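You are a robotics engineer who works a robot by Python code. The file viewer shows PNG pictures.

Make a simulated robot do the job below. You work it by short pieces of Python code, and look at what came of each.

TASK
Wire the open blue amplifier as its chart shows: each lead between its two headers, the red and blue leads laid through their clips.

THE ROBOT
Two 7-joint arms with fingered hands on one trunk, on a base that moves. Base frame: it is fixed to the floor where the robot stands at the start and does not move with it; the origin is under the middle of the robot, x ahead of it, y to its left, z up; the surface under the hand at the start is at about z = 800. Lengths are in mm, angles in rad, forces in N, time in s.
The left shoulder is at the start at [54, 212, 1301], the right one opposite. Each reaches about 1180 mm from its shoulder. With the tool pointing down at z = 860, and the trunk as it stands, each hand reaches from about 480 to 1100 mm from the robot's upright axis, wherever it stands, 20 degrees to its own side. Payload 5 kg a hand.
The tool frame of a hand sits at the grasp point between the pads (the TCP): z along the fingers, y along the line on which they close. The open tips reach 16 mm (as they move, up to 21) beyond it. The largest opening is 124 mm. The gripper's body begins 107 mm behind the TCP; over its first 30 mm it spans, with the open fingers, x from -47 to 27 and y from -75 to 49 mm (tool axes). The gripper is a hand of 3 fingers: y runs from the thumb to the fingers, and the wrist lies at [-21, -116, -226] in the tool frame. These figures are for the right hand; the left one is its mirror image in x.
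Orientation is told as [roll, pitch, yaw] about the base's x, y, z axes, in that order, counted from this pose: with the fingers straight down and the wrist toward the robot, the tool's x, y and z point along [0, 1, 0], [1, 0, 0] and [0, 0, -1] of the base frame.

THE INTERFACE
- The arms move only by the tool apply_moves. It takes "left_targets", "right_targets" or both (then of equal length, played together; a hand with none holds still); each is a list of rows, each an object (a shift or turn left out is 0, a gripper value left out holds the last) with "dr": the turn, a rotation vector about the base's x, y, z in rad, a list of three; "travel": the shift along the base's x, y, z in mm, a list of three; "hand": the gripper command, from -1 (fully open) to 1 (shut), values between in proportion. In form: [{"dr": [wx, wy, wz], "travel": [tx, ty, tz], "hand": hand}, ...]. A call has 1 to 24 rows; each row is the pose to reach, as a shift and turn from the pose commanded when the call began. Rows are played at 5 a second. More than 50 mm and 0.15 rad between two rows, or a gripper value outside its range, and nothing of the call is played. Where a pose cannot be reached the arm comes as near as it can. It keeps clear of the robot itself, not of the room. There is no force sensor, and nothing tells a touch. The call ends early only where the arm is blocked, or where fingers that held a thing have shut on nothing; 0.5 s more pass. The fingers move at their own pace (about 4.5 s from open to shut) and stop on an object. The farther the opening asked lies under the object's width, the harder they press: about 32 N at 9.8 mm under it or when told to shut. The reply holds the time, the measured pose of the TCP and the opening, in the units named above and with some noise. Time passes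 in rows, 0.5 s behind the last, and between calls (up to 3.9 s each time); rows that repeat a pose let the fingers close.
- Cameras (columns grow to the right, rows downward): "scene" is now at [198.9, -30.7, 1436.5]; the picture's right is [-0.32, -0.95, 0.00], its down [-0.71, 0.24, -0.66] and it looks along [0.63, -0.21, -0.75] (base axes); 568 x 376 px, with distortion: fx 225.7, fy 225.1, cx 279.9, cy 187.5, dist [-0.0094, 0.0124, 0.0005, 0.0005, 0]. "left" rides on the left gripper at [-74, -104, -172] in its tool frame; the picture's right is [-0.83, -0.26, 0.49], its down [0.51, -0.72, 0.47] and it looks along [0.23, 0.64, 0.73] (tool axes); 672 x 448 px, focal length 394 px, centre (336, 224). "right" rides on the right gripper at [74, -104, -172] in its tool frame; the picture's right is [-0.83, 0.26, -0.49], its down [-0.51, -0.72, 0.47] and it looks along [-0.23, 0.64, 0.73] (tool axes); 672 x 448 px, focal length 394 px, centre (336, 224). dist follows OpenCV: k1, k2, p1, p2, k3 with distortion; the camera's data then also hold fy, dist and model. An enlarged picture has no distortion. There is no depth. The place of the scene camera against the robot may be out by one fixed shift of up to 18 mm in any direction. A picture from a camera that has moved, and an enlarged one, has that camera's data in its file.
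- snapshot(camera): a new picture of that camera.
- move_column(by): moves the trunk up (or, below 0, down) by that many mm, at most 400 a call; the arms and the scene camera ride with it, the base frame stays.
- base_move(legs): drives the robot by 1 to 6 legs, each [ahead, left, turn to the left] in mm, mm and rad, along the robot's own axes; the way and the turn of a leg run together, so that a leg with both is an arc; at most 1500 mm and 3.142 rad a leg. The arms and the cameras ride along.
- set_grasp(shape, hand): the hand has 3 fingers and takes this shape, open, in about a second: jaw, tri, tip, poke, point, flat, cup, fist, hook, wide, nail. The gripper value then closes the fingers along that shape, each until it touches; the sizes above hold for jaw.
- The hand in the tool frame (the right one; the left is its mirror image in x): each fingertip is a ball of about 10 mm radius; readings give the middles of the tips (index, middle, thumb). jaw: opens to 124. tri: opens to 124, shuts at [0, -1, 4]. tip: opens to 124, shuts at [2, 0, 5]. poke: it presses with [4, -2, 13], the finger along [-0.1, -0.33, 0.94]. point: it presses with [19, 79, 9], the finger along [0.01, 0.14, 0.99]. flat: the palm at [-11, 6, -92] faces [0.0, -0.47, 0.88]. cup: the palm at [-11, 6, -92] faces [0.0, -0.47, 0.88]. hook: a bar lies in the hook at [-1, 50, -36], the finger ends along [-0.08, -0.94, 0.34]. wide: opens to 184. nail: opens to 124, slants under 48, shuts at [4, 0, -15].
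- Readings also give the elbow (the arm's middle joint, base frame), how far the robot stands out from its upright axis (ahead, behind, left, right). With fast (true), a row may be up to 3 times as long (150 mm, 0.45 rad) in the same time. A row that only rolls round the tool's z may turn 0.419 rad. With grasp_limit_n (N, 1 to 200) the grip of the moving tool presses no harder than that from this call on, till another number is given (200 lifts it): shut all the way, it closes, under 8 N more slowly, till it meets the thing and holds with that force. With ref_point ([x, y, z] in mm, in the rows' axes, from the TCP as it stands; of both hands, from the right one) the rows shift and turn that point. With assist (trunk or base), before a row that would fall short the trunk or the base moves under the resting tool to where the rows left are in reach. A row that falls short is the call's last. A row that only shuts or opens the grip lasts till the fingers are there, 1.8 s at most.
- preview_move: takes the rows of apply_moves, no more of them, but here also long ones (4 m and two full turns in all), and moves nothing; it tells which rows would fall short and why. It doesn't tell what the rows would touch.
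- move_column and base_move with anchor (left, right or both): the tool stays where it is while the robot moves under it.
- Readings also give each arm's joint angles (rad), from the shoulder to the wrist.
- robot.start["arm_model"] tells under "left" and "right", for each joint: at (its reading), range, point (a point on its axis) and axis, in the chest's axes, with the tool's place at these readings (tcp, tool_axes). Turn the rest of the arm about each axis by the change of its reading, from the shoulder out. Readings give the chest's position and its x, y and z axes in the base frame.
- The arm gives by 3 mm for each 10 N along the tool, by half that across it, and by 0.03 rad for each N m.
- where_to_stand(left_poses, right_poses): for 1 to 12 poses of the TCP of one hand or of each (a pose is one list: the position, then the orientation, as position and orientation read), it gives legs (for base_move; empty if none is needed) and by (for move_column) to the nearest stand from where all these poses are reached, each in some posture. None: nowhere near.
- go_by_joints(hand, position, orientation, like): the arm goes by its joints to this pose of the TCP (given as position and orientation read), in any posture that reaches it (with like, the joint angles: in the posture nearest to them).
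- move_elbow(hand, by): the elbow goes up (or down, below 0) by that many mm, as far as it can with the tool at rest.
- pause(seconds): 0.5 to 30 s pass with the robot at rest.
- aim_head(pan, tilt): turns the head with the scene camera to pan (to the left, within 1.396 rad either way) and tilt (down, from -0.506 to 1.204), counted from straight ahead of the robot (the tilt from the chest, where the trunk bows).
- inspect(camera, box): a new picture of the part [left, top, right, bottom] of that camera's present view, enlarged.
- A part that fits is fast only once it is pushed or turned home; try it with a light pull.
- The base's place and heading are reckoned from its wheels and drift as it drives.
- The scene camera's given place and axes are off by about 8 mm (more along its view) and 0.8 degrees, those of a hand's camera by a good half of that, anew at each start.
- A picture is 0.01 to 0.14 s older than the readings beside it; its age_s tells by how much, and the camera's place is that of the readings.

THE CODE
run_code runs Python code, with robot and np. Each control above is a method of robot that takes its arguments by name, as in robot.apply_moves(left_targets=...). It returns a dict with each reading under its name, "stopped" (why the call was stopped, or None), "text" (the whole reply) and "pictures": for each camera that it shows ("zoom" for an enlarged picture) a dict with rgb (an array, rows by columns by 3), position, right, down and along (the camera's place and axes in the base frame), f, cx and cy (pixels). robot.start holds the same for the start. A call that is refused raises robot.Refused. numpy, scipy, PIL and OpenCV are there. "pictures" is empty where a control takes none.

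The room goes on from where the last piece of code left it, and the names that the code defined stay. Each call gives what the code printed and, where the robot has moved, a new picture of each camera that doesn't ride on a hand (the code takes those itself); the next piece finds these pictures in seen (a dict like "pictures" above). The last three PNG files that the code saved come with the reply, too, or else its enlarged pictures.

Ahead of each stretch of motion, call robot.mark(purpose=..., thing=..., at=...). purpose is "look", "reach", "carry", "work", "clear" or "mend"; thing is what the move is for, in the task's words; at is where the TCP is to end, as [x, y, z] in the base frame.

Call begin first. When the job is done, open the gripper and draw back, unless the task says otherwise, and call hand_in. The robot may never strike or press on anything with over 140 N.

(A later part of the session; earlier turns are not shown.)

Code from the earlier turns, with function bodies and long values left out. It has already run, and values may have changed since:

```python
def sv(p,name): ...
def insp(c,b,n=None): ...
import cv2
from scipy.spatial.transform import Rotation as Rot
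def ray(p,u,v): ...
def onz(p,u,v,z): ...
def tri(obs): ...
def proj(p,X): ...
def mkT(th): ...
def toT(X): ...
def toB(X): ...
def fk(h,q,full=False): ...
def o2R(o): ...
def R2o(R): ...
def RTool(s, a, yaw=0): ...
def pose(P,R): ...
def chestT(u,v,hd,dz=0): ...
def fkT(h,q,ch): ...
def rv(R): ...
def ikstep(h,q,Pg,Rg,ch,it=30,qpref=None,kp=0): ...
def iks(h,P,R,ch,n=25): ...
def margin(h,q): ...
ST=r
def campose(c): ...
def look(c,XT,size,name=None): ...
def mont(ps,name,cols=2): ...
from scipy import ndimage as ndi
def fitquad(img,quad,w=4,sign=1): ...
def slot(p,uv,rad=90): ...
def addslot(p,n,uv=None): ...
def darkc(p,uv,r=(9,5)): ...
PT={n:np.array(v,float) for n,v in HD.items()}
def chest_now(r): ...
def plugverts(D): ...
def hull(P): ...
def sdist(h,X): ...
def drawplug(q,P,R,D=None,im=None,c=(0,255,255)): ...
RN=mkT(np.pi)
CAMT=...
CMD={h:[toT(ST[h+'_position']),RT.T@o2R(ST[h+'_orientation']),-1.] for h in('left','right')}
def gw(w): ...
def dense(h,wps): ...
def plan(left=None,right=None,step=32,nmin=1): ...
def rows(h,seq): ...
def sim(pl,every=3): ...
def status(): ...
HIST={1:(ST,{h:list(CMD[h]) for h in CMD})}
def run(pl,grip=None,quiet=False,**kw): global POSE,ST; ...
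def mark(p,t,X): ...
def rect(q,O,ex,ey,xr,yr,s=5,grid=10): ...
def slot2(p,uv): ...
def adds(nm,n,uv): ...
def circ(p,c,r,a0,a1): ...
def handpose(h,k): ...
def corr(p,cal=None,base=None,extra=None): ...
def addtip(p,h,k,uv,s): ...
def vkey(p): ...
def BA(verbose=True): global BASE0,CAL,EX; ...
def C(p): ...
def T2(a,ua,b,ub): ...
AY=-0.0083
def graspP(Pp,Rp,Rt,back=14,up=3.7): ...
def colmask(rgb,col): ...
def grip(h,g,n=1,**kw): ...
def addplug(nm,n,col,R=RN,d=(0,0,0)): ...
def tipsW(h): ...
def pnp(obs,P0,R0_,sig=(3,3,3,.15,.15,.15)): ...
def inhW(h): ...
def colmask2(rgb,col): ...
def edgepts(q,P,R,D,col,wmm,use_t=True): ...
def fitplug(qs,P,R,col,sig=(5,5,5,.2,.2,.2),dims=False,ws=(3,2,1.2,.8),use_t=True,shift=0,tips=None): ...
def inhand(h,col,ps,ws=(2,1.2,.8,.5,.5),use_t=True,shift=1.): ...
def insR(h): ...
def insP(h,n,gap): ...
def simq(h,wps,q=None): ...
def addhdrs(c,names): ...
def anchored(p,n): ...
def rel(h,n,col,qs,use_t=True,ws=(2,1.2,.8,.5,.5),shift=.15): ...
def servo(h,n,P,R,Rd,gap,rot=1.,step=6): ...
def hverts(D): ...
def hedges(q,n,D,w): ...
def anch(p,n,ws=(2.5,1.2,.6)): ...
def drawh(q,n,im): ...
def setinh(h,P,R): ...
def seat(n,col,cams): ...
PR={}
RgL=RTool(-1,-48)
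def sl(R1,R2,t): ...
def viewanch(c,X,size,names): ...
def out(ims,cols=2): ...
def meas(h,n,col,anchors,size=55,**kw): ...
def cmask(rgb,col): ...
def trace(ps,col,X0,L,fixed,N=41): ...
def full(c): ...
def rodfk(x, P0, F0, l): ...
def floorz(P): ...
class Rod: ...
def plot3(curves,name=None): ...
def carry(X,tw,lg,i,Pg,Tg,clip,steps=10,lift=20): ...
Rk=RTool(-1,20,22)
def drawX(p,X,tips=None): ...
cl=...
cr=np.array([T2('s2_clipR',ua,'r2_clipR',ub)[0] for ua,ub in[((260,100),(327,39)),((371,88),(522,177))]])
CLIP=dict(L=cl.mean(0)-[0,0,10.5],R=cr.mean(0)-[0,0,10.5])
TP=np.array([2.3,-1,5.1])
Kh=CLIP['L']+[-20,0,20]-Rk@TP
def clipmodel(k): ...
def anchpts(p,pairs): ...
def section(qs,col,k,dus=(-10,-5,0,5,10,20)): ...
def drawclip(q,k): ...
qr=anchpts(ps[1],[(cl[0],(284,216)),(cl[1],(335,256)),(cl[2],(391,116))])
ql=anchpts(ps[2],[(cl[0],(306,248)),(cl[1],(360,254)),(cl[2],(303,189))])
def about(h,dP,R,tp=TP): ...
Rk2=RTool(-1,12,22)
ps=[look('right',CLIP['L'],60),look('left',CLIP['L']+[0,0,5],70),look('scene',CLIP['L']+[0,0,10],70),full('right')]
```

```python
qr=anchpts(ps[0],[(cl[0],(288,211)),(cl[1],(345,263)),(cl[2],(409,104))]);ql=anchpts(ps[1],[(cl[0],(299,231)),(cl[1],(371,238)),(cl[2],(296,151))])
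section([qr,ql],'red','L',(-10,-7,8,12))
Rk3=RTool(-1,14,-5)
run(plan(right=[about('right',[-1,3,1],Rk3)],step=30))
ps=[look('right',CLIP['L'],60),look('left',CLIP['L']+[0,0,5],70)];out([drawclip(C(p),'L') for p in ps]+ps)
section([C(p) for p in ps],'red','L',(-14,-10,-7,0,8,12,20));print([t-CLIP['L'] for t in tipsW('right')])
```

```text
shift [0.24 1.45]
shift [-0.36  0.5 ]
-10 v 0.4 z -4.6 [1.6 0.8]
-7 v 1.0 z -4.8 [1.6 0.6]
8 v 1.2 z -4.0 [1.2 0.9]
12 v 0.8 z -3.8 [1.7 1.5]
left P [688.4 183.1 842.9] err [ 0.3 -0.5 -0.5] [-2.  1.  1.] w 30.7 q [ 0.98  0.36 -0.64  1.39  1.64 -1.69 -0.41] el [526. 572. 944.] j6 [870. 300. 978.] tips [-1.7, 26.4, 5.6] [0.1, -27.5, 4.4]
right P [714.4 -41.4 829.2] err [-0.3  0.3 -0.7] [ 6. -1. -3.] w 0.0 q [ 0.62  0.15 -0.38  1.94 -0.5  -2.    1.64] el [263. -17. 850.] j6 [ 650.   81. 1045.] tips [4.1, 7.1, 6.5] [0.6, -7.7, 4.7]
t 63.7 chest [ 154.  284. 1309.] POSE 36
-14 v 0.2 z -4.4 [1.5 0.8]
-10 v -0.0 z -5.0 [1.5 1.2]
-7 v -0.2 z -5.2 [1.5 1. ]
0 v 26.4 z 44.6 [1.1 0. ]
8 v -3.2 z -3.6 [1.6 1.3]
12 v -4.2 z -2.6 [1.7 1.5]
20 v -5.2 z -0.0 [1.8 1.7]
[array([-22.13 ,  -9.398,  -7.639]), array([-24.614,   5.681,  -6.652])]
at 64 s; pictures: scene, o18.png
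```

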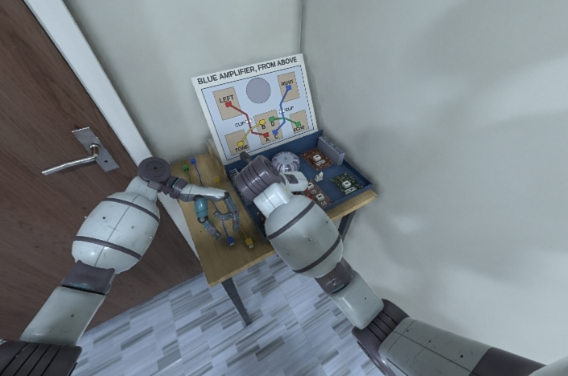

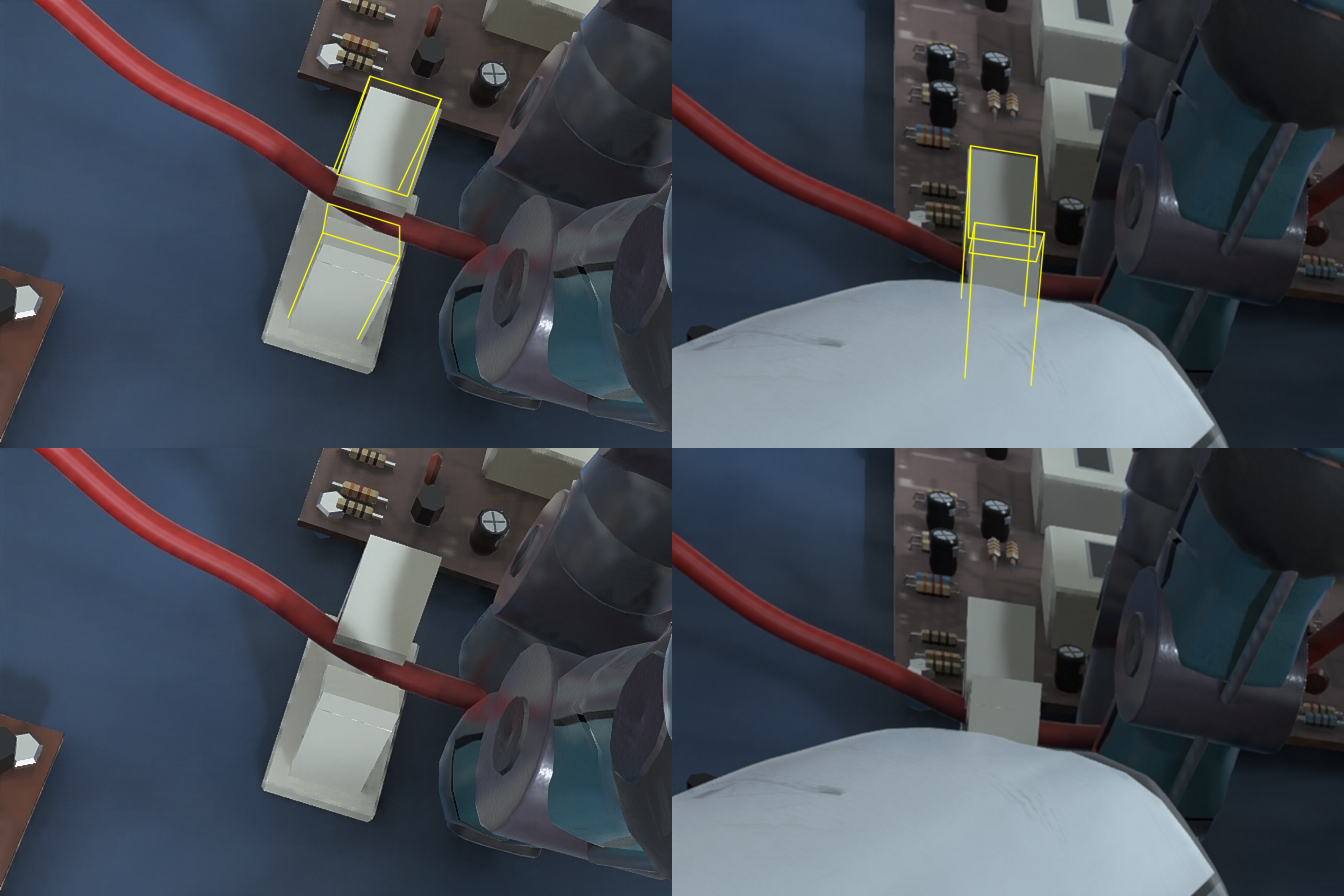

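```python
run(plan(right=[about('right',[0,-6,-0.7],Rk3),about('right',[0,-8,4],Rk3)],step=3.5))
ps=[look('right',CLIP['L'],60),look('left',CLIP['L']+[0,0,5],70)];out([drawclip(C(p),'L') for p in ps]+ps)
section([C(p) for p in ps],'red','L',(-14,-10,-7,8,12,20));print([t-CLIP['L'] for t in tipsW('right')])
```

```text
left P [688.4 183.2 842.9] err [ 0.3 -0.3 -0.5] [-2.  1.  1.] w 30.7 q [ 0.98  0.36 -0.64  1.39  1.64 -1.69 -0.41] el [526. 572. 944.] j6 [870. 300. 978.] tips [-1.7, 26.4, 5.6] [0.1, -27.5, 4.4]
right P [714.7 -49.6 834.9] err [0.  0.2 1. ] [ 4.  1. -1.] w 0.0 q [ 0.62  0.16 -0.36  1.94 -0.49 -2.    1.62] el [267. -21. 849.] j6 [ 649.   73. 1049.] tips [4.9, 7.3, 6.2] [0.6, -7.7, 4.7]
t 64.9 chest [ 154.  285. 1309.] POSE 37
-14 v -8.0 z -2.0 [1.6 0.8]
-10 v -6.6 z -1.8 [1.5 1.4]
-7 v 9.4 z 29.4 [1.6 0. ]
8 v -5.6 z -2.0 [1.6 1.5]
12 v -6.2 z -1.4 [1.7 1.6]
20 v -6.0 z 0.8 [1.8 1.7]
[array([-21.291, -17.735,  -2.29 ]), array([-24.486,  -2.395,  -1.809])]
at 65 s; pictures: scene, o19.png
```

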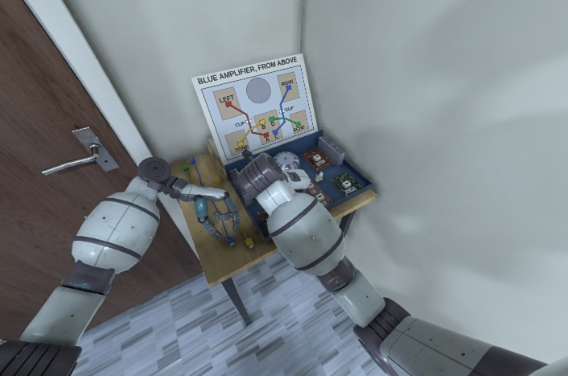

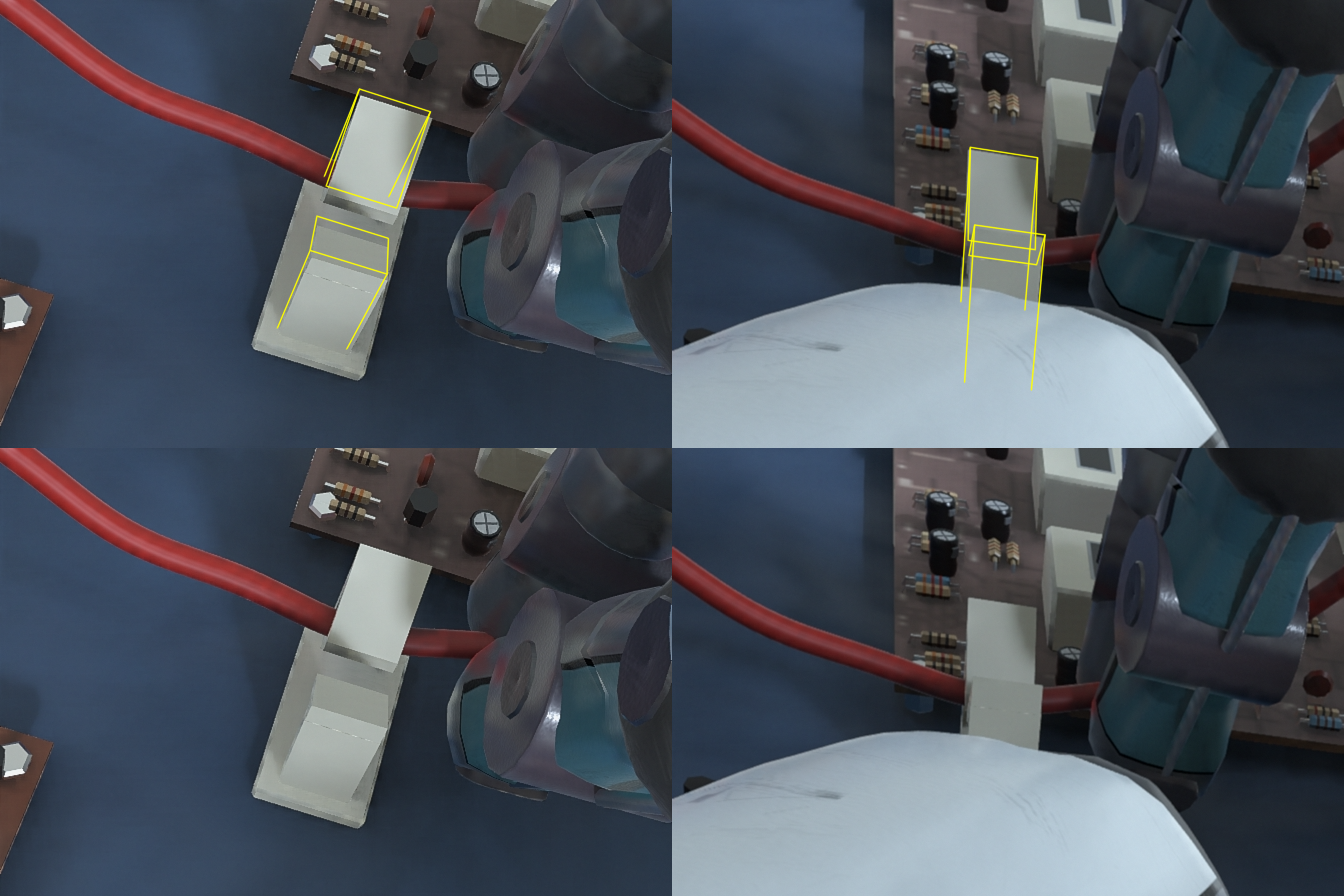

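```python
mark('clear','red lead in its clip',CMD['right'][0]+[0,10,60])
run(plan(right=[about('right',[-1,5,2],Rk3)]),grip=dict(right=gw(14)))
run(plan(right=[about('right',[-3,2,30],RTool(-1,18,0)),about('right',[15,20,62],RTool(-1,22,0))],step=16))
ps=[look('right',CLIP['L'],70),look('left',CLIP['L']+[0,0,5],70),full('right'),look('scene',[770,-50,860],260)];out(ps+seat('LEFT','red',['right']))
```

```text
left P [688.4 183.1 842.9] err [ 0.3 -0.5 -0.5] [-2.  1.  1.] w 30.7 q [ 0.98  0.36 -0.64  1.39  1.64 -1.69 -0.41] el [526. 572. 944.] j6 [870. 300. 978.] tips [-1.7, 26.4, 5.6] [0.1, -27.5, 4.4]
right P [714.1 -44.2 836.5] err [0.4 0.6 0.6] [ 5. -2. -2.] w 3.8 q [ 0.62  0.15 -0.37  1.95 -0.5  -2.01  1.62] el [264. -15. 850.] j6 [ 649.   77. 1052.] tips [2.3, 12.9, 6.3] [-0.1, -16.4, 4.2]
t 65.6 chest [ 154.  285. 1309.] POSE 38
left P [688.4 183.  842.9] err [ 0.3 -0.6 -0.5] [-2.  1.  1.] w 30.7 q [ 0.98  0.36 -0.64  1.39  1.64 -1.69 -0.4 ] el [526. 572. 944.] j6 [870. 300. 979.] tips [-1.7, 26.4, 5.6] [0.1, -27.5, 4.4]
right P [728.5 -25.2 899.2] err [ 0.4 -0.2  1.9] [-1. -0.  1.] w 12.6 q [ 0.64  0.16 -0.39  2.06 -0.5  -1.97  1.6 ] el [277. -23. 852.] j6 [ 623.   91. 1100.] tips [2.1, 17.4, 5.3] [0.6, -17.7, 2.6]
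t 67.1 chest [ 154.  284. 1308.] POSE 39
anch right [-0.29  1.14] 104 0.03
fit n [157, 0] rms 0.59 P [832.36  16.22 832.5 ] [0. 0.] 
SEAT LEFT right [0.   0.   1.58] [ 0.3  3.4 -0.2]
at 67 s; pictures: scene, o20.png
```

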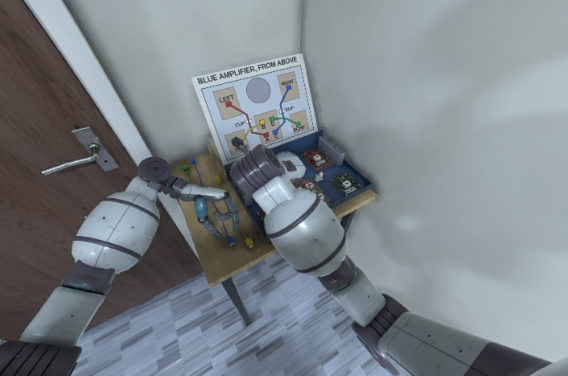

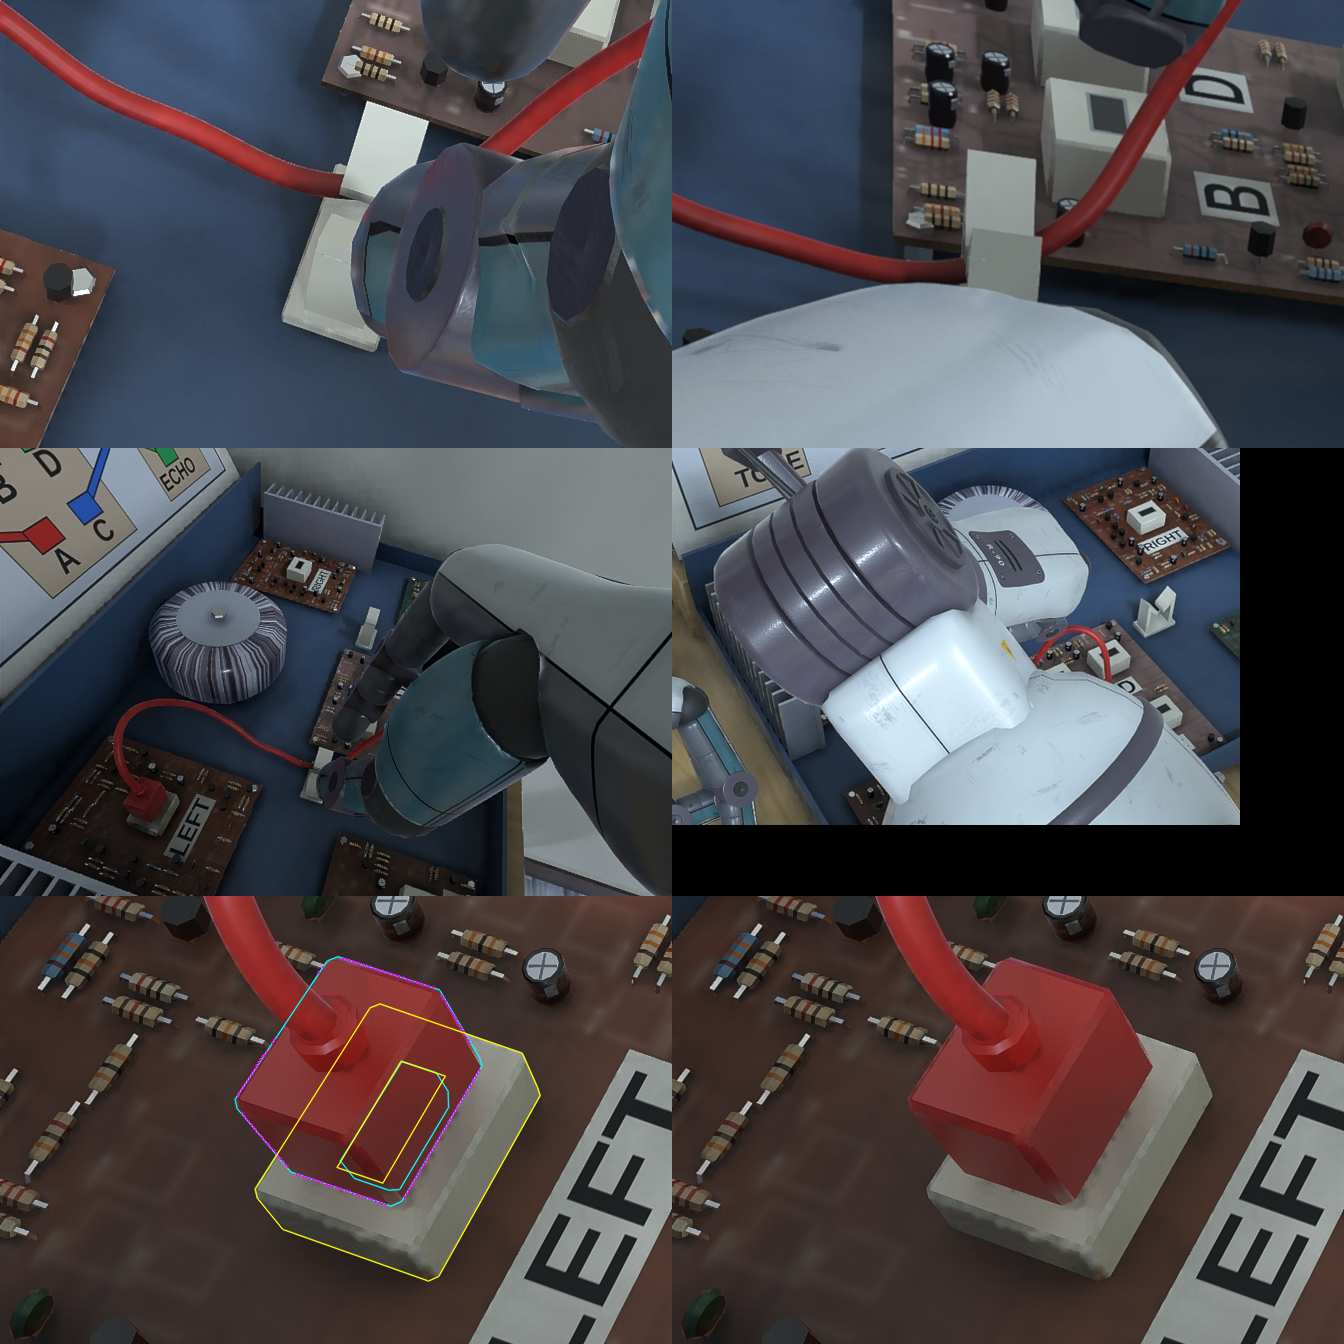

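```python
Rt=RTool(-1,28,0);TT=np.array([1,-.7,4.3]);Kt=PT['LEFT']+[-1,-1,20+9.5]-Rt@TT
mark('mend','red plug in the LEFT header',Kt)
pl=plan(right=[(Kt+[-45,-3,18],Rt),(Kt+[0,0,6],Rt)],step=18);sim(pl)
run(pl,grip=dict(right=gw(5)),grasp_limit_n=200)
a=look('right',PT['LEFT']+[0,0,20],60);b=look('left',PT['LEFT']+[0,0,28],60);c=look('scene',PT['LEFT']+[0,0,20],60)
print([t-PT['LEFT'] for t in tipsW('right')]);out([drawX(p,[PT['LEFT']+[0,0,21]],tipsW('right')) for p in(a,b,c)])
```

```text
right 7
  2 ok [765.   6. 887.] [ 0.66  0.11 -0.44  1.98 -0.54 -1.89  1.69] el [285.   2. 853.] j6 [ 646.  121. 1080.] cam [ 756.  110. 1074.]
  5 ok [820.  14. 872.] [ 0.72  0.07 -0.44  1.83 -0.54 -1.79  1.75] el [316.  15. 863.] j6 [ 695.  130. 1061.] cam [ 804.  118. 1059.]
  6 ok [828.  15. 870.] [ 0.73  0.07 -0.44  1.81 -0.54 -1.78  1.75] el [322.  16. 866.] j6 [ 704.  130. 1059.] cam [ 813.  119. 1056.]
every row is in reach
right fingertips at the last pose, as now bent (base frame): [[785.0, -278.0, 866.0], [753.0, -244.0, 915.0], [794.0, -244.0, 868.0]]
left P [688.4 183.2 842.8] err [ 0.3 -0.3 -0.6] [-2.  1.  1.] w 30.7 q [ 0.98  0.36 -0.64  1.39  1.64 -1.69 -0.41] el [526. 572. 944.] j6 [870. 300. 978.] tips [-1.7, 26.4, 5.6] [0.1, -27.5, 4.4]
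right P [827.8  15.6 871.5] err [-0.6  1.1  1.8] [ 2. -0.  2.] w 6.3 q [ 0.73  0.06 -0.44  1.81 -0.54 -1.78  1.74] el [322.  21. 864.] j6 [ 703.  131. 1061.] tips [3.0, 12.2, 4.8] [-0.4, -13.1, 2.9]
t 69.0 chest [ 154.  285. 1309.] POSE 40
[array([  0.839, -13.346,  37.072]), array([-3.1  , 11.947, 37.202])]
at 69 s; pictures: scene, o21.png
```

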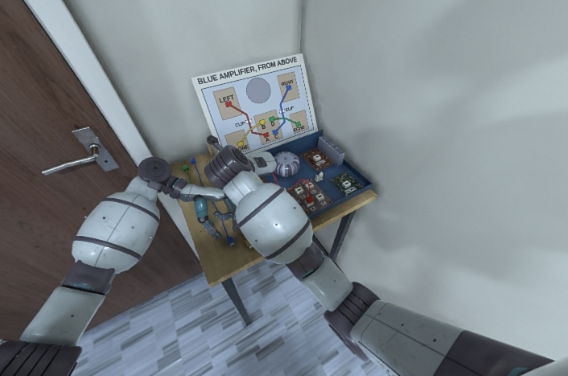

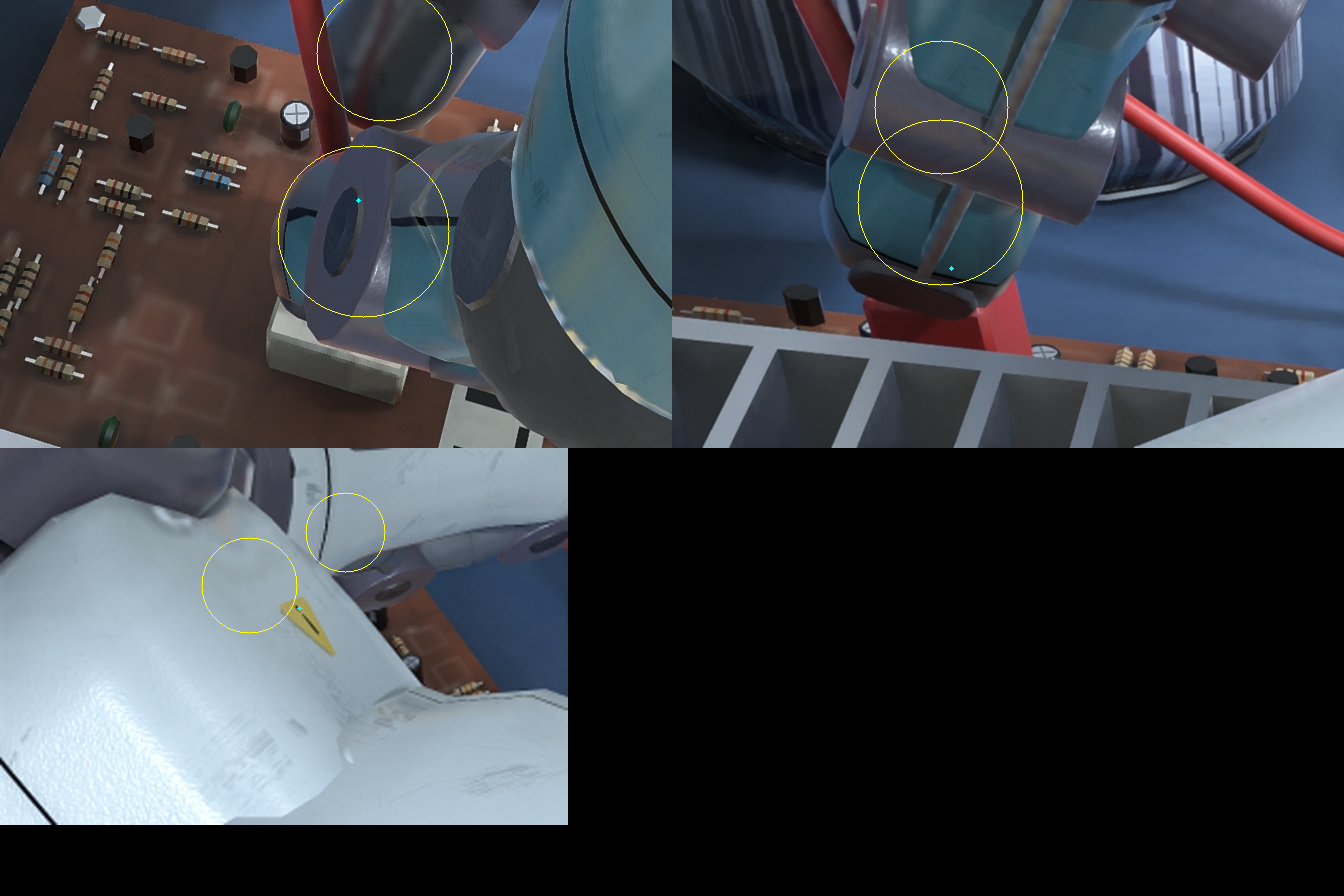

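```python
P0=CMD['right'][0].copy()
run(plan(right=[(P0+[0.5,0.8,-14],None)],step=4))
b=look('left',PT['LEFT']+[0,0,24],60)
mark('clear','red plug in the LEFT header',P0+[-75,-20,40])
run(plan(right=[(P0+[-4,0,0],None),(P0+[-40,-5,15],None),(P0+[-75,-20,40],None)],step=18))
out([b,full('right')]+seat('LEFT','red',['right']))
```

```text
left P [686.7 183.8 843.1] err [-1.3  0.2 -0.3] [-4.  1.  1.] w 30.7 q [ 0.98  0.36 -0.64  1.39  1.64 -1.69 -0.41] el [526. 572. 944.] j6 [870. 300. 979.] tips [-1.7, 26.4, 5.6] [0.1, -27.5, 4.4]
right P [827.6  14.8 862. ] err [-1.4 -0.5  6.3] [ 4. -4.  3.] w 6.7 q [ 0.72  0.06 -0.44  1.8  -0.54 -1.76  1.76] el [316.  19. 862.] j6 [ 702.  130. 1051.] tips [3.0, 12.2, 4.8] [1.3, -11.9, 3.3]
t 70.2 chest [ 153.  284. 1309.] POSE 41
left P [689.2 183.6 843.3] err [ 1.2  0.  -0.1] [-2.  1.  3.] w 30.7 q [ 0.98  0.36 -0.64  1.39  1.64 -1.69 -0.4 ] el [526. 572. 944.] j6 [871. 299. 977.] tips [-1.7, 26.4, 5.6] [0.1, -27.5, 4.4]
right P [753.9  -6.5 910.3] err [ 0.4 -1.   0.6] [ 5. -2.  1.] w 7.1 q [ 0.65  0.13 -0.42  2.05 -0.53 -1.9   1.67] el [283. -11. 850.] j6 [ 628.  109. 1099.] tips [3.0, 12.2, 4.8] [-0.1, -14.4, 2.7]
t 71.9 chest [ 155.  284. 1307.] POSE 42
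anch right [-0.06  0.87] 108 0.03
fit n [151, 0] rms 0.6 P [832.41  16.27 831.39] [ 0. -0.] 
SEAT LEFT right [0.06 0.05 0.47] [-2.5  1.7 -1.5]
at 72 s; pictures: scene, o22.png
```

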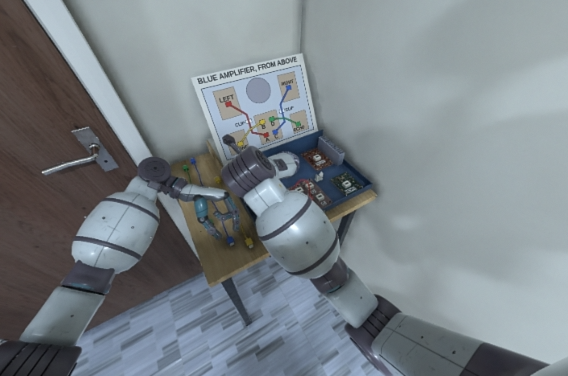

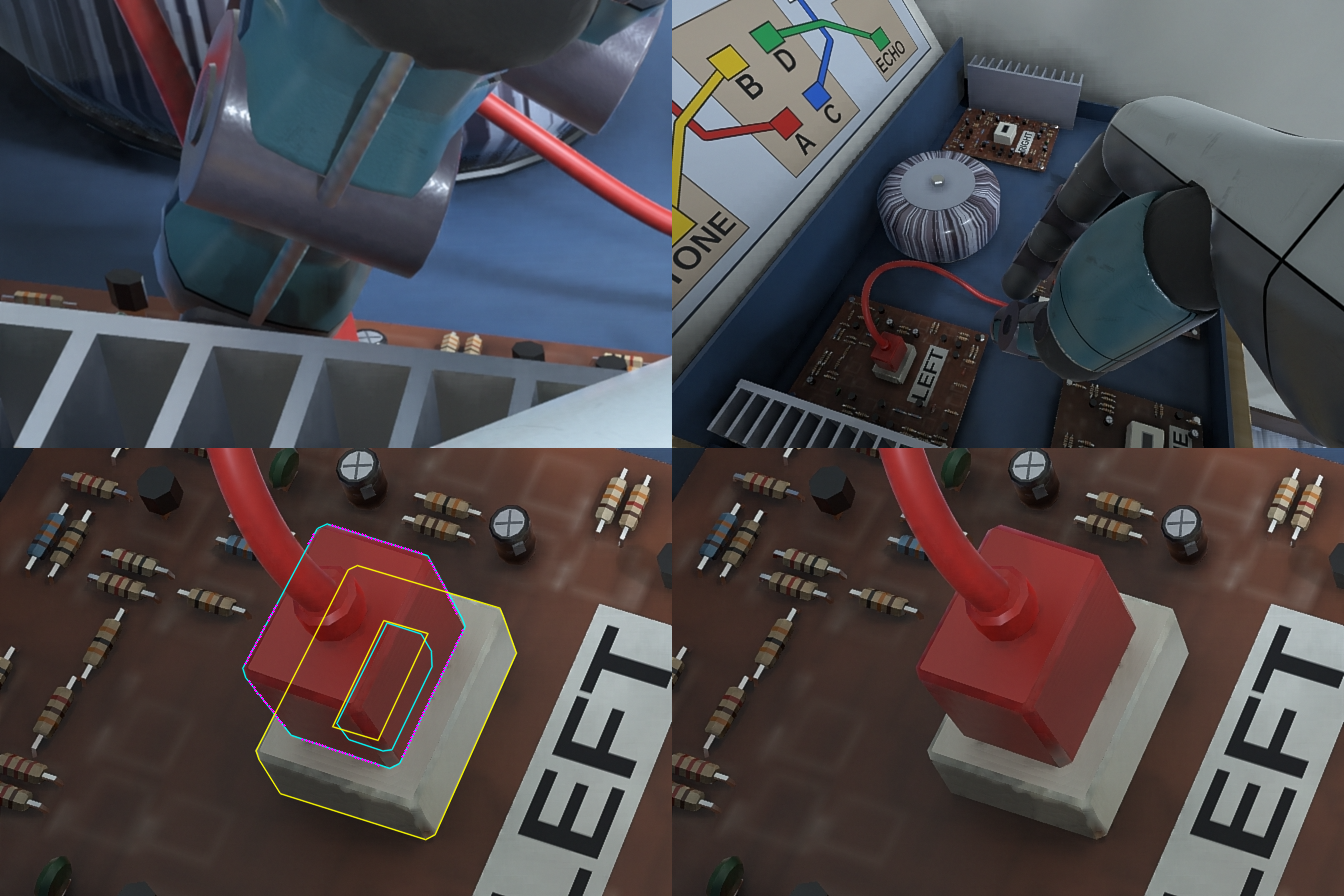

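```python
GB=graspP(PT['P_bn'],RN,RgL,back=13.5);mark('reach','near plug of the blue lead',GB)
run(plan(left=[(GB+[0,0,5],RgL)],step=12))
a=look('left',PT['P_bn']+[8,0,0],60,'l_bn');b=look('scene',PT['P_bn']+[12,0,0],70,'s_bn')
P,R2,_,im=fitplug([C(a),C(b)],PT['P_bn'],PR['P_bn'],'blue',sig=(3,3,3,.002,.002,.05),ws=(2,1.2,.8,.5),shift=[0,1.5]);print(R2[:,0],[(t-P).round(1) for t in tipsW('left')]);out(im)
```

```text
left P [681.9 183.5 818.9] err [ 1.3 -0.1  0.5] [-4.  1.  1.] w 30.7 q [ 0.96  0.36 -0.65  1.37  1.62 -1.68 -0.44] el [518. 575. 936.] j6 [864. 300. 953.] tips [-1.7, 26.4, 5.6] [0.1, -27.5, 4.4]
right P [752.7  -5.1 909.7] err [-0.7  0.4 -0. ] [ 3. -2.  1.] w 7.1 q [ 0.65  0.13 -0.42  2.05 -0.53 -1.9   1.67] el [278.  -7. 850.] j6 [ 629.  110. 1099.] tips [3.0, 12.2, 4.8] [-0.1, -14.4, 2.7]
t 72.9 chest [ 155.  284. 1307.] POSE 43
fit n [89, 43, 79, 88] rms 0.65 P [663.64 183.67 804.9 ] [-0.  -0.   0.7  1.3] 
[-1.     0.015 -0.001] [array([ 12.4, -26.8,  11.4]), array([14.4, 27.1, 10.6])]
at 73 s; pictures: scene, o23.png
```

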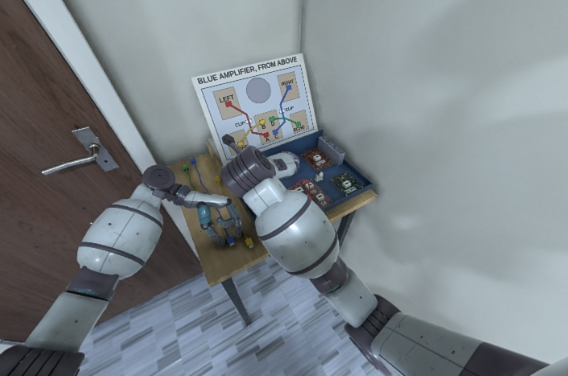

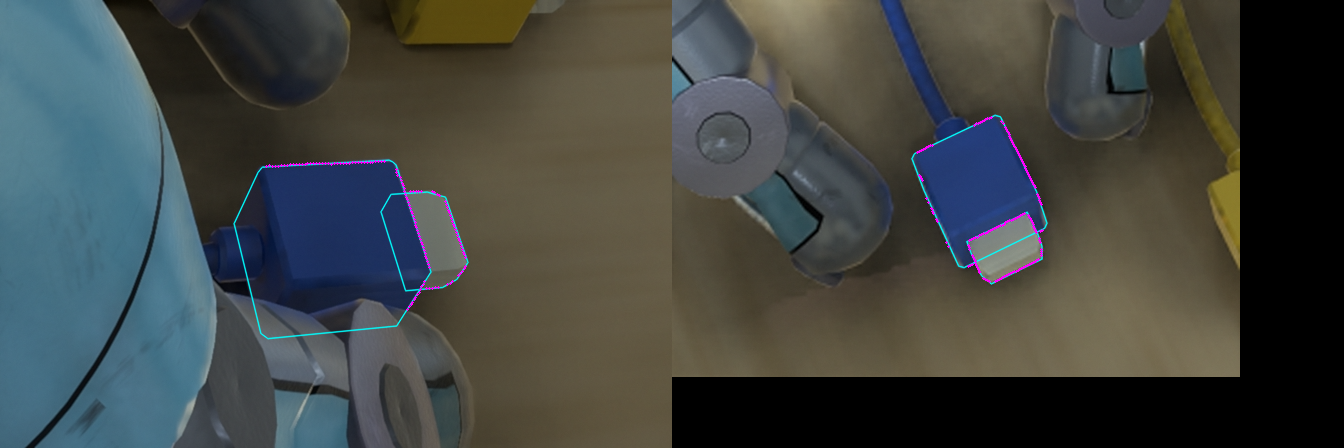

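```python
run(plan(left=[(CMD['left'][0]+[0.7,0,-5.8],None)]),quiet=True)
grip('left',1.0,2)
def guess_inh(h,xdir,back=13,up=3.8):
    i,t=tipsW(h);y=(i-t)/np.linalg.norm(i-t);x=np.array(xdir,float);x-=y*(x@y);x/=np.linalg.norm(x);R=np.stack([x,y,np.cross(x,y)],1);setinh(h,(i+t)/2+R@[back,.75,-up],R)
guess_inh('left',[-1,0,0]);Pp,Rp=inhW('left')
out(inhand('left','blue',[look('left',Pp-8*Rp[:,0],45),look('scene',Pp-8*Rp[:,0],55)]))
RgR=RTool(1,61);Rc=CMD['right'][1];Rm=RTool(1,45,-90)
pl=plan(left=[([668,180,835],None),([520,174,885],None),([350,172,912],RTool(-1,-46))],
 right=[([745,-30,960],sl(Rc,Rm,.3)),([735,-20,985],Rm),([715,60,965],sl(Rm,RgR,.75)),([700,150,900],RgR)]);sim(pl,3)
```

```text
left P [681.7 182.3 813.9] err [ 0.4 -1.3  1.3] [-2.  1.  1.] w 10.8 q [ 0.96  0.36 -0.65  1.36  1.62 -1.67 -0.45] el [514. 575. 937.] j6 [865. 300. 949.] tips [-3.0, 14.0, 4.8] [-1.8, -17.2, 3.3]
right P [752.7  -5.2 909.7] err [-0.8  0.3 -0. ] [ 3. -2.  1.] w 7.1 q [ 0.65  0.13 -0.42  2.05 -0.53 -1.9   1.67] el [278.  -7. 850.] j6 [ 629.  110. 1099.] tips [3.0, 12.2, 4.8] [-0.1, -14.4, 2.7]
t 75.3 chest [ 155.  284. 1307.] POSE 45
fit n [53, 42, 51, 88] rms 0.69 P [663.22 183.76 805.37] [-0.   0.   1.3  1.3] [array([-13.5,  14.5,   6.9]), array([-14. , -16.8,   6.9])]
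left inh [-6.37 -1.09 18.91] axis [-0.663 -0.044  0.748] wide [-0.028  0.999  0.034]
left 34
  2 ok [669. 180. 834.] [ 0.94  0.37 -0.65  1.44  1.63 -1.67 -0.39] el [514. 581. 934.] j6 [851. 296. 969.] cam [ 748.  284. 1004.]
  5 ok [646. 178. 849.] [ 0.91  0.39 -0.64  1.53  1.63 -1.66 -0.33] el [504. 591. 929.] j6 [827. 294. 984.] cam [ 724.  282. 1019.]
  8 ok [616. 177. 861.] [ 0.88  0.41 -0.64  1.63  1.63 -1.65 -0.27] el [490. 602. 922.] j6 [797. 292. 997.] cam [ 694.  281. 1032.]
  11 ok [582. 175. 871.] [ 0.83  0.42 -0.64  1.73  1.62 -1.63 -0.21] el [474. 614. 915.] j6 [ 764.  291. 1006.] cam [ 660.  279. 1041.]
  14 ok [547. 175. 879.] [ 0.79  0.44 -0.64  1.83  1.61 -1.6  -0.15] el [458. 624. 908.] j6 [ 729.  290. 1014.] cam [ 626.  279. 1049.]
  17 ok [514. 174. 886.] [ 0.75  0.45 -0.65  1.92  1.6  -1.58 -0.1 ] el [443. 634. 903.] j6 [ 696.  290. 1021.] cam [ 593.  278. 1056.]
  20 ok [483. 173. 893.] [ 0.72  0.47 -0.66  2.    1.57 -1.56 -0.06] el [429. 642. 898.] j6 [ 663.  289. 1029.] cam [ 560.  277. 1064.]
  23 ok [450. 173. 899.] [ 0.68  0.48 -0.67  2.08  1.54 -1.54 -0.01] el [415. 649. 894.] j6 [ 630.  289. 1037.] cam [ 526.  277. 1070.]
  26 ok [418. 172. 904.] [ 0.65  0.48 -0.69  2.16  1.51 -1.52  0.03] el [401. 655. 890.] j6 [ 597.  288. 1043.] cam [ 493.  276. 1076.]
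  29 ok [385. 172. 909.] [ 0.61  0.49 -0.71  2.23  1.46 -1.51  0.07] el [386. 660. 885.] j6 [ 563.  288. 1049.] cam [ 459.  276. 1081.]
  32 ok [354. 172. 912.] [ 0.58  0.49 -0.73  2.29  1.42 -1.49  0.11] el [372. 664. 881.] j6 [ 532.  288. 1053.] cam [ 427.  276. 1084.]
  33 ok [350. 172. 912.] [ 0.57  0.49 -0.74  2.3   1.41 -1.49  0.11] el [370. 664. 881.] j6 [ 527.  288. 1053.] cam [ 422.  276. 1085.]
right 34
  2 ok [750. -19. 935.] [ 0.72  0.21 -0.46  2.08 -0.48 -1.96  1.46] el [299. -47. 868.] j6 [ 629.   99. 1125.] cam [ 737.  105. 1110.]
  5 ok [745. -30. 959.] [ 0.8   0.3  -0.53  2.1  -0.4  -2.    1.2 ] el [320. -94. 893.] j6 [ 629.   94. 1149.] cam [ 730.  118. 1113.]
  8 ok [742. -29. 970.] [ 0.87  0.37 -0.61  2.1  -0.34 -2.01  0.97] el [ 335. -127.  915.] j6 [ 629.  100. 1157.] cam [ 715.  138. 1100.]
  11 ok [740. -28. 977.] [ 0.94  0.43 -0.71  2.11 -0.26 -2.    0.74] el [ 349. -156.  940.] j6 [ 628.  107. 1162.] cam [ 693.  151. 1085.]
  14 ok [738. -25. 983.] [ 1.01  0.48 -0.8   2.11 -0.18 -1.98  0.52] el [ 361. -180.  964.] j6 [ 625.  115. 1163.] cam [ 667.  157. 1070.]
  17 ok [736. -21. 985.] [ 1.07  0.53 -0.89  2.12 -0.1  -1.96  0.3 ] el [ 370. -199.  987.] j6 [ 620.  123. 1160.] cam [ 637.  155. 1057.]
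  20 ok [732. -13. 984.] [ 1.05  0.64 -0.94  2.22 -0.04 -1.74  0.18] el [ 336. -240. 1001.] j6 [ 576.  102. 1149.] cam [ 584.  131. 1043.]
  23 ok [727.   5. 980.] [ 1.02  0.78 -0.97  2.31  0.02 -1.43  0.08] el [ 292. -283. 1023.] j6 [ 535.   71. 1133.] cam [ 539.   96. 1026.]
  26 ok [721.  31. 973.] [ 1.    0.9  -1.02  2.34  0.08 -1.09 -0.04] el [ 256. -318. 1052.] j6 [ 510.   39. 1115.] cam [ 512.   61. 1008.]
  29 ok [714.  67. 962.] [ 1.04  0.99 -1.1   2.33  0.17 -0.76 -0.23] el [ 237. -340. 1082.] j6 [ 504.   13. 1095.] cam [504.  30. 987.]
  32 ok [702. 138. 909.] [ 1.08  0.95 -1.27  2.24  0.22 -0.5  -0.44] el [ 256. -331. 1074.] j6 [ 511.   30. 1037.] cam [511.  42. 928.]
  33 ok [700. 150. 900.] [ 1.09  0.94 -1.3   2.23  0.22 -0.46 -0.48] el [ 262. -328. 1072.] j6 [ 513.   34. 1028.] cam [514.  46. 919.]
right hand would fall short: row 24 (row 24: the arm would meet the other arm; short by 13.0 mm and 5.55 rad; another posture of the arm reaches the last pose; with assist the robot looks for a place from which the rows are in reach)
left fingertips at the last pose, as now bent (base frame): [[377.0, 35.0, 911.0], [441.0, 31.0, 949.0], [390.0, 63.0, 911.0]]
right fingertips at the last pose, as now bent (base frame): [[717.0, -80.0, 896.0], [668.0, -79.0, 940.0], [708.0, -104.0, 899.0]]
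at 75 s; pictures: scene, o24.png
```

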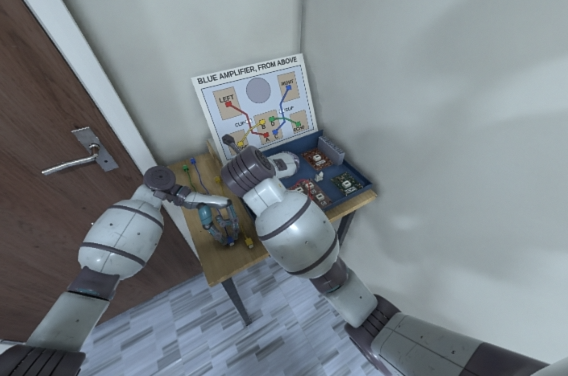

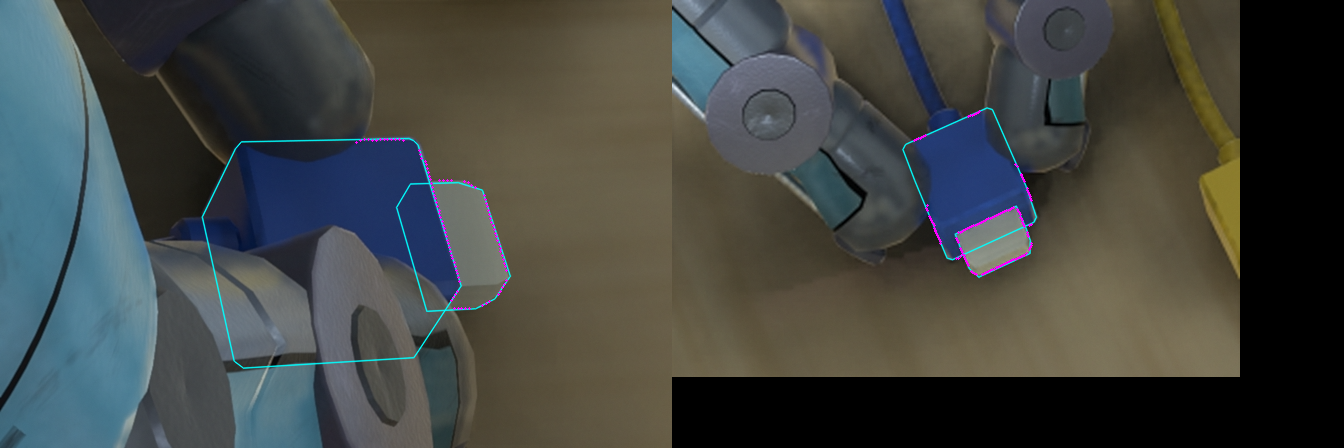

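```python
def rows(h,seq):
    o=[];prev=np.zeros(3)
    for P,R in seq:
        r=Rot.from_matrix(R@CMD[h][1].T).as_rotvec();n=np.linalg.norm(r)
        if n>1:
            r2=r-2*np.pi*r/n
            if np.linalg.norm(r2-prev)<np.linalg.norm(r-prev):r=r2
        prev=r;o.append(dict(travel=[float(x) for x in toB(P-CMD[h][0])],dr=[float(x) for x in toB(r)]))
    return o
def camb(h,q):
    P,R,pts,_=fkT(h,q,chest_now(ST));cam=P+R@CAMT[h][0];return [round(float(np.linalg.norm(cam-(pts[5]+(pts[4]-pts[5])*t)))) for t in(.3,.45,.6)]
for k in(6,7,9,10,11,20,21):print(k,camb('right',HIST[k][0]['right_joint angles']),toT(HIST[k][0]['right_elbow']).round())
s=iks('right',[722,180,812],RgR,chest_now(ST),80);s.sort(key=lambda x:x[1][3][1])
for q,pts in s:
    if q[5]<0 and pts[3][2]<1100:print(q.round(2),pts[3].round(),camb('right',q))
Rh=cv2.Rodrigues(Rc[:,2]*-np.pi/2)[0]@Rc;print(Rh)
for Rm in(sl(Rc,RTool(1,61,-3),.5),RTool(1,45,-90),RTool(1,0,-90),RTool(-1,45)@mkT(-np.pi/2)):
    print(Rm[:,1],Rm[:,2]);simq('right',[([760,-20,960],sl(Rc,Rm,.3)),([780,30,990],Rm),([740,100,965],sl(Rm,RgR,.75)),([700,150,900],RgR),([722,180,812],RgR)])
p=look('left',CMD['left'][0],70);out([drawX(p,[CMD['left'][0]],tipsW('left'))])
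```

```text
6 [95, 116, 149] [365. -62. 907.]
7 [115, 141, 174] [381. -67. 919.]
9 [115, 141, 175] [380. -71. 916.]
10 [111, 136, 170] [373. -78. 919.]
11 [104, 128, 161] [ 152. -222.  924.]
20 [164, 201, 241] [142. -24. 833.]
21 [195, 239, 283] [ 94. -32. 832.]
[ 1.34  0.82 -1.73  2.04 -0.38 -0.43  0.19] [ 344. -304. 1095.] [168, 205, 246]
[ 1.19  0.82 -1.55  2.04 -0.2  -0.4  -0.07] [ 313. -300. 1060.] [163, 199, 239]
[ 1.15  0.82 -1.5   2.04 -0.15 -0.39 -0.14] [ 305. -298. 1052.] [161, 198, 237]
[ 1.14  0.82 -1.48  2.04 -0.13 -0.39 -0.17] [ 302. -297. 1048.] [161, 197, 236]
[ 1.1   0.82 -1.45  2.04 -0.08 -0.39 -0.23] [ 296. -295. 1041.] [160, 196, 235]
[ 1.02  0.81 -1.34  2.04  0.04 -0.39 -0.41] [ 278. -287. 1020.] [157, 192, 231]
[ 0.97  0.8  -1.28  2.04  0.11 -0.39 -0.5 ] [ 269. -283. 1010.] [155, 190, 228]
[ 0.92  0.79 -1.22  2.04  0.19 -0.4  -0.61] [ 258. -276.  997.] [153, 187, 226]
[ 0.92  0.79 -1.22  2.04  0.19 -0.4  -0.61] [ 257. -276.  997.] [153, 187, 226]
[ 0.85  0.77 -1.14  2.04  0.28 -0.41 -0.74] [ 244. -267.  982.] [150, 184, 222]
[ 0.85  0.77 -1.14  2.04  0.28 -0.41 -0.74] [ 244. -267.  982.] [150, 184, 222]
[ 0.78  0.74 -1.05  2.04  0.38 -0.43 -0.88] [ 229. -255.  965.] [148, 181, 218]
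[ 0.74  0.72 -0.99  2.04  0.44 -0.45 -0.98] [ 219. -246.  953.] [146, 178, 216]
[ 0.67  0.69 -0.91  2.04  0.52 -0.47 -1.1 ] [ 205. -231.  936.] [143, 175, 212]
[ 0.63  0.66 -0.85  2.04  0.57 -0.5  -1.19] [ 194. -218.  924.] [140, 172, 209]
[ 0.55  0.59 -0.74  2.04  0.66 -0.56 -1.35] [ 174. -190.  901.] [136, 167, 203]
[ 0.39  0.4  -0.5   2.04  0.78 -0.73 -1.67] [ 134. -103.  854.] [126, 154, 189]
[ 0.37  0.36 -0.46  2.04  0.79 -0.76 -1.72] [129. -85. 847.] [124, 152, 187]
[ 0.36  0.34 -0.44  2.04  0.8  -0.78 -1.75] [126. -74. 843.] [123, 151, 186]
[ 0.34  0.31 -0.41  2.04  0.8  -0.81 -1.79] [122. -58. 838.] [122, 150, 184]
[ 0.29  0.18 -0.3   2.04  0.81 -0.91 -1.92] [112.   0. 826.] [118, 145, 179]
[ 0.23 -0.19 -0.04  2.04  0.75 -1.2  -2.25] [120. 171. 830.] [116, 142, 176]
[ 0.23 -0.35  0.07  2.04  0.7  -1.32 -2.38] [138. 238. 849.] [118, 145, 179]
[ 0.24 -0.4   0.11  2.04  0.69 -1.35 -2.42] [145. 257. 857.] [119, 146, 180]
[ 0.24 -0.4   0.11  2.04  0.69 -1.35 -2.42] [145. 257. 857.] [119, 146, 180]
[ 0.24 -0.4   0.11  2.04  0.69 -1.35 -2.42] [145. 257. 857.] [119, 146, 180]
[ 0.24 -0.4   0.11  2.04  0.69 -1.35 -2.42] [145. 257. 857.] [119, 146, 180]
[ 0.24 -0.4   0.11  2.04  0.69 -1.35 -2.42] [145. 257. 857.] [119, 146, 180]
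[[-0.     0.883  0.469]
 [ 1.     0.     0.   ]
 [-0.     0.469 -0.883]]
[ 0.726 -0.019  0.688] [ 0.652 -0.301 -0.696]
True min elbow v -349 margin 0.11 cam-bulb 162 q [ 1.21  0.82 -1.58  2.04 -0.23 -0.4  -0.03] el [ 318. -301. 1066.] j6 [535.  64. 940.] cam [536.  76. 831.]
[1. 0. 0.] [ 0.    -0.707 -0.707]
True min elbow v -330 margin 0.01 cam-bulb 132 q [ 1.01  0.81 -1.33  2.04  0.05 -0.39 -0.42] el [ 277. -287. 1019.] j6 [535.  64. 940.] cam [536.  76. 831.]
[1. 0. 0.] [ 0.  0. -1.]
True min elbow v -302 margin 0.11 cam-bulb 134 q [ 0.8   0.75 -1.07  2.04  0.36 -0.42 -0.85] el [ 233. -258.  968.] j6 [535.  64. 940.] cam [536.  76. 831.]
[ 0.707 -0.     0.707] [ 0.707  0.    -0.707]
True min elbow v -353 margin 0.12 cam-bulb 162 q [ 1.22  0.82 -1.58  2.04 -0.24 -0.4  -0.02] el [ 319. -301. 1067.] j6 [535.  64. 940.] cam [536.  76. 831.]
at 75 s; pictures: o25.png
```

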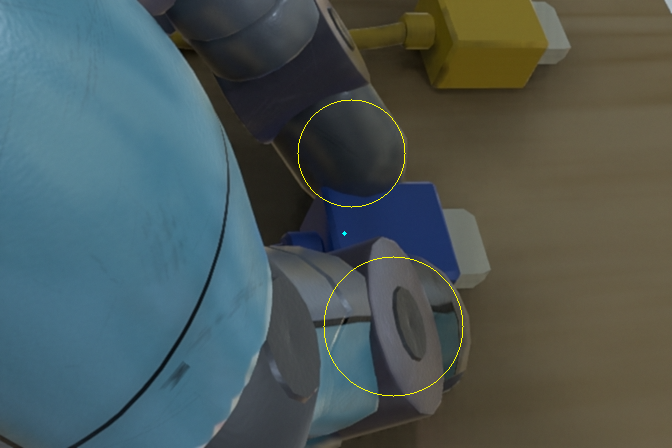

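```python
Rm=RTool(1,15,-55)
pl=plan(left=[([668,180,835],None),([520,180,885],None),([350,180,912],RTool(-1,-46))],right=[([750,-15,950],sl(Rc,Rm,.25)),([760,30,985],Rm)]);sim(pl,3)
```

```text
left 22
  2 ok [660. 180. 841.] [ 0.93  0.38 -0.64  1.48  1.63 -1.67 -0.36] el [510. 586. 932.] j6 [842. 296. 976.] cam [ 738.  284. 1011.]
  5 ok [615. 180. 862.] [ 0.87  0.41 -0.64  1.64  1.63 -1.65 -0.27] el [489. 605. 922.] j6 [797. 296. 997.] cam [ 693.  284. 1032.]
  8 ok [561. 180. 876.] [ 0.8   0.44 -0.64  1.8   1.62 -1.61 -0.18] el [463. 625. 911.] j6 [ 743.  296. 1011.] cam [ 639.  284. 1046.]
  11 ok [508. 180. 888.] [ 0.74  0.47 -0.65  1.94  1.6  -1.58 -0.1 ] el [439. 641. 903.] j6 [ 690.  296. 1023.] cam [ 586.  284. 1058.]
  14 ok [457. 180. 898.] [ 0.68  0.49 -0.66  2.07  1.56 -1.55 -0.03] el [416. 654. 896.] j6 [ 637.  296. 1035.] cam [ 533.  284. 1069.]
  17 ok [406. 180. 906.] [ 0.62  0.5  -0.69  2.19  1.5  -1.52  0.04] el [393. 664. 890.] j6 [ 584.  296. 1045.] cam [ 480.  284. 1078.]
  20 ok [357. 180. 911.] [ 0.57  0.51 -0.72  2.29  1.43 -1.49  0.1 ] el [371. 671. 884.] j6 [ 534.  296. 1053.] cam [ 430.  284. 1084.]
  21 ok [350. 180. 912.] [ 0.56  0.51 -0.73  2.31  1.42 -1.49  0.11] el [367. 672. 883.] j6 [ 527.  296. 1053.] cam [ 422.  284. 1085.]
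right 22
  2 ok [751. -11. 930.] [ 0.67  0.22 -0.44  2.11 -0.42 -1.86  1.49] el [277. -49. 860.] j6 [ 611.   91. 1116.] cam [ 720.  103. 1108.]
  5 ok [750. -15. 950.] [ 0.7   0.34 -0.45  2.17 -0.25 -1.78  1.27] el [ 273. -103.  878.] j6 [ 593.   64. 1134.] cam [ 693.  107. 1117.]
  8 ok [750. -13. 961.] [ 0.73  0.44 -0.47  2.2  -0.06 -1.68  1.05] el [ 271. -152.  901.] j6 [ 585.   39. 1147.] cam [ 666.  107. 1118.]
  11 ok [751.  -9. 971.] [ 0.78  0.54 -0.49  2.21  0.15 -1.58  0.82] el [ 274. -195.  930.] j6 [ 586.   16. 1163.] cam [ 642.  100. 1120.]
  14 ok [753.  -1. 978.] [ 0.86  0.62 -0.53  2.19  0.36 -1.5   0.58] el [ 284. -229.  961.] j6 [ 596.   -1. 1179.] cam [ 622.   89. 1122.]
  17 ok [756.  12. 983.] [ 0.95  0.67 -0.59  2.14  0.57 -1.44  0.31] el [ 303. -250.  991.] j6 [ 615.  -10. 1194.] cam [ 611.   77. 1127.]
  20 ok [759.  27. 985.] [ 1.04  0.68 -0.66  2.09  0.74 -1.43  0.04] el [ 329. -258. 1015.] j6 [ 640.   -7. 1207.] cam [ 608.   67. 1131.]
  21 ok [760.  30. 985.] [ 1.06  0.67 -0.67  2.08  0.76 -1.43  0.01] el [ 333. -258. 1018.] j6 [ 643.   -6. 1208.] cam [ 608.   65. 1132.]
every row is in reach
left fingertips at the last pose, as now bent (base frame): [[380.0, 42.0, 911.0], [444.0, 39.0, 949.0], [392.0, 71.0, 911.0]]
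right fingertips at the last pose, as now bent (base frame): [[738.0, -218.0, 980.0], [723.0, -222.0, 1044.0], [714.0, -228.0, 983.0]]
at 75 s; pictures: scene
```

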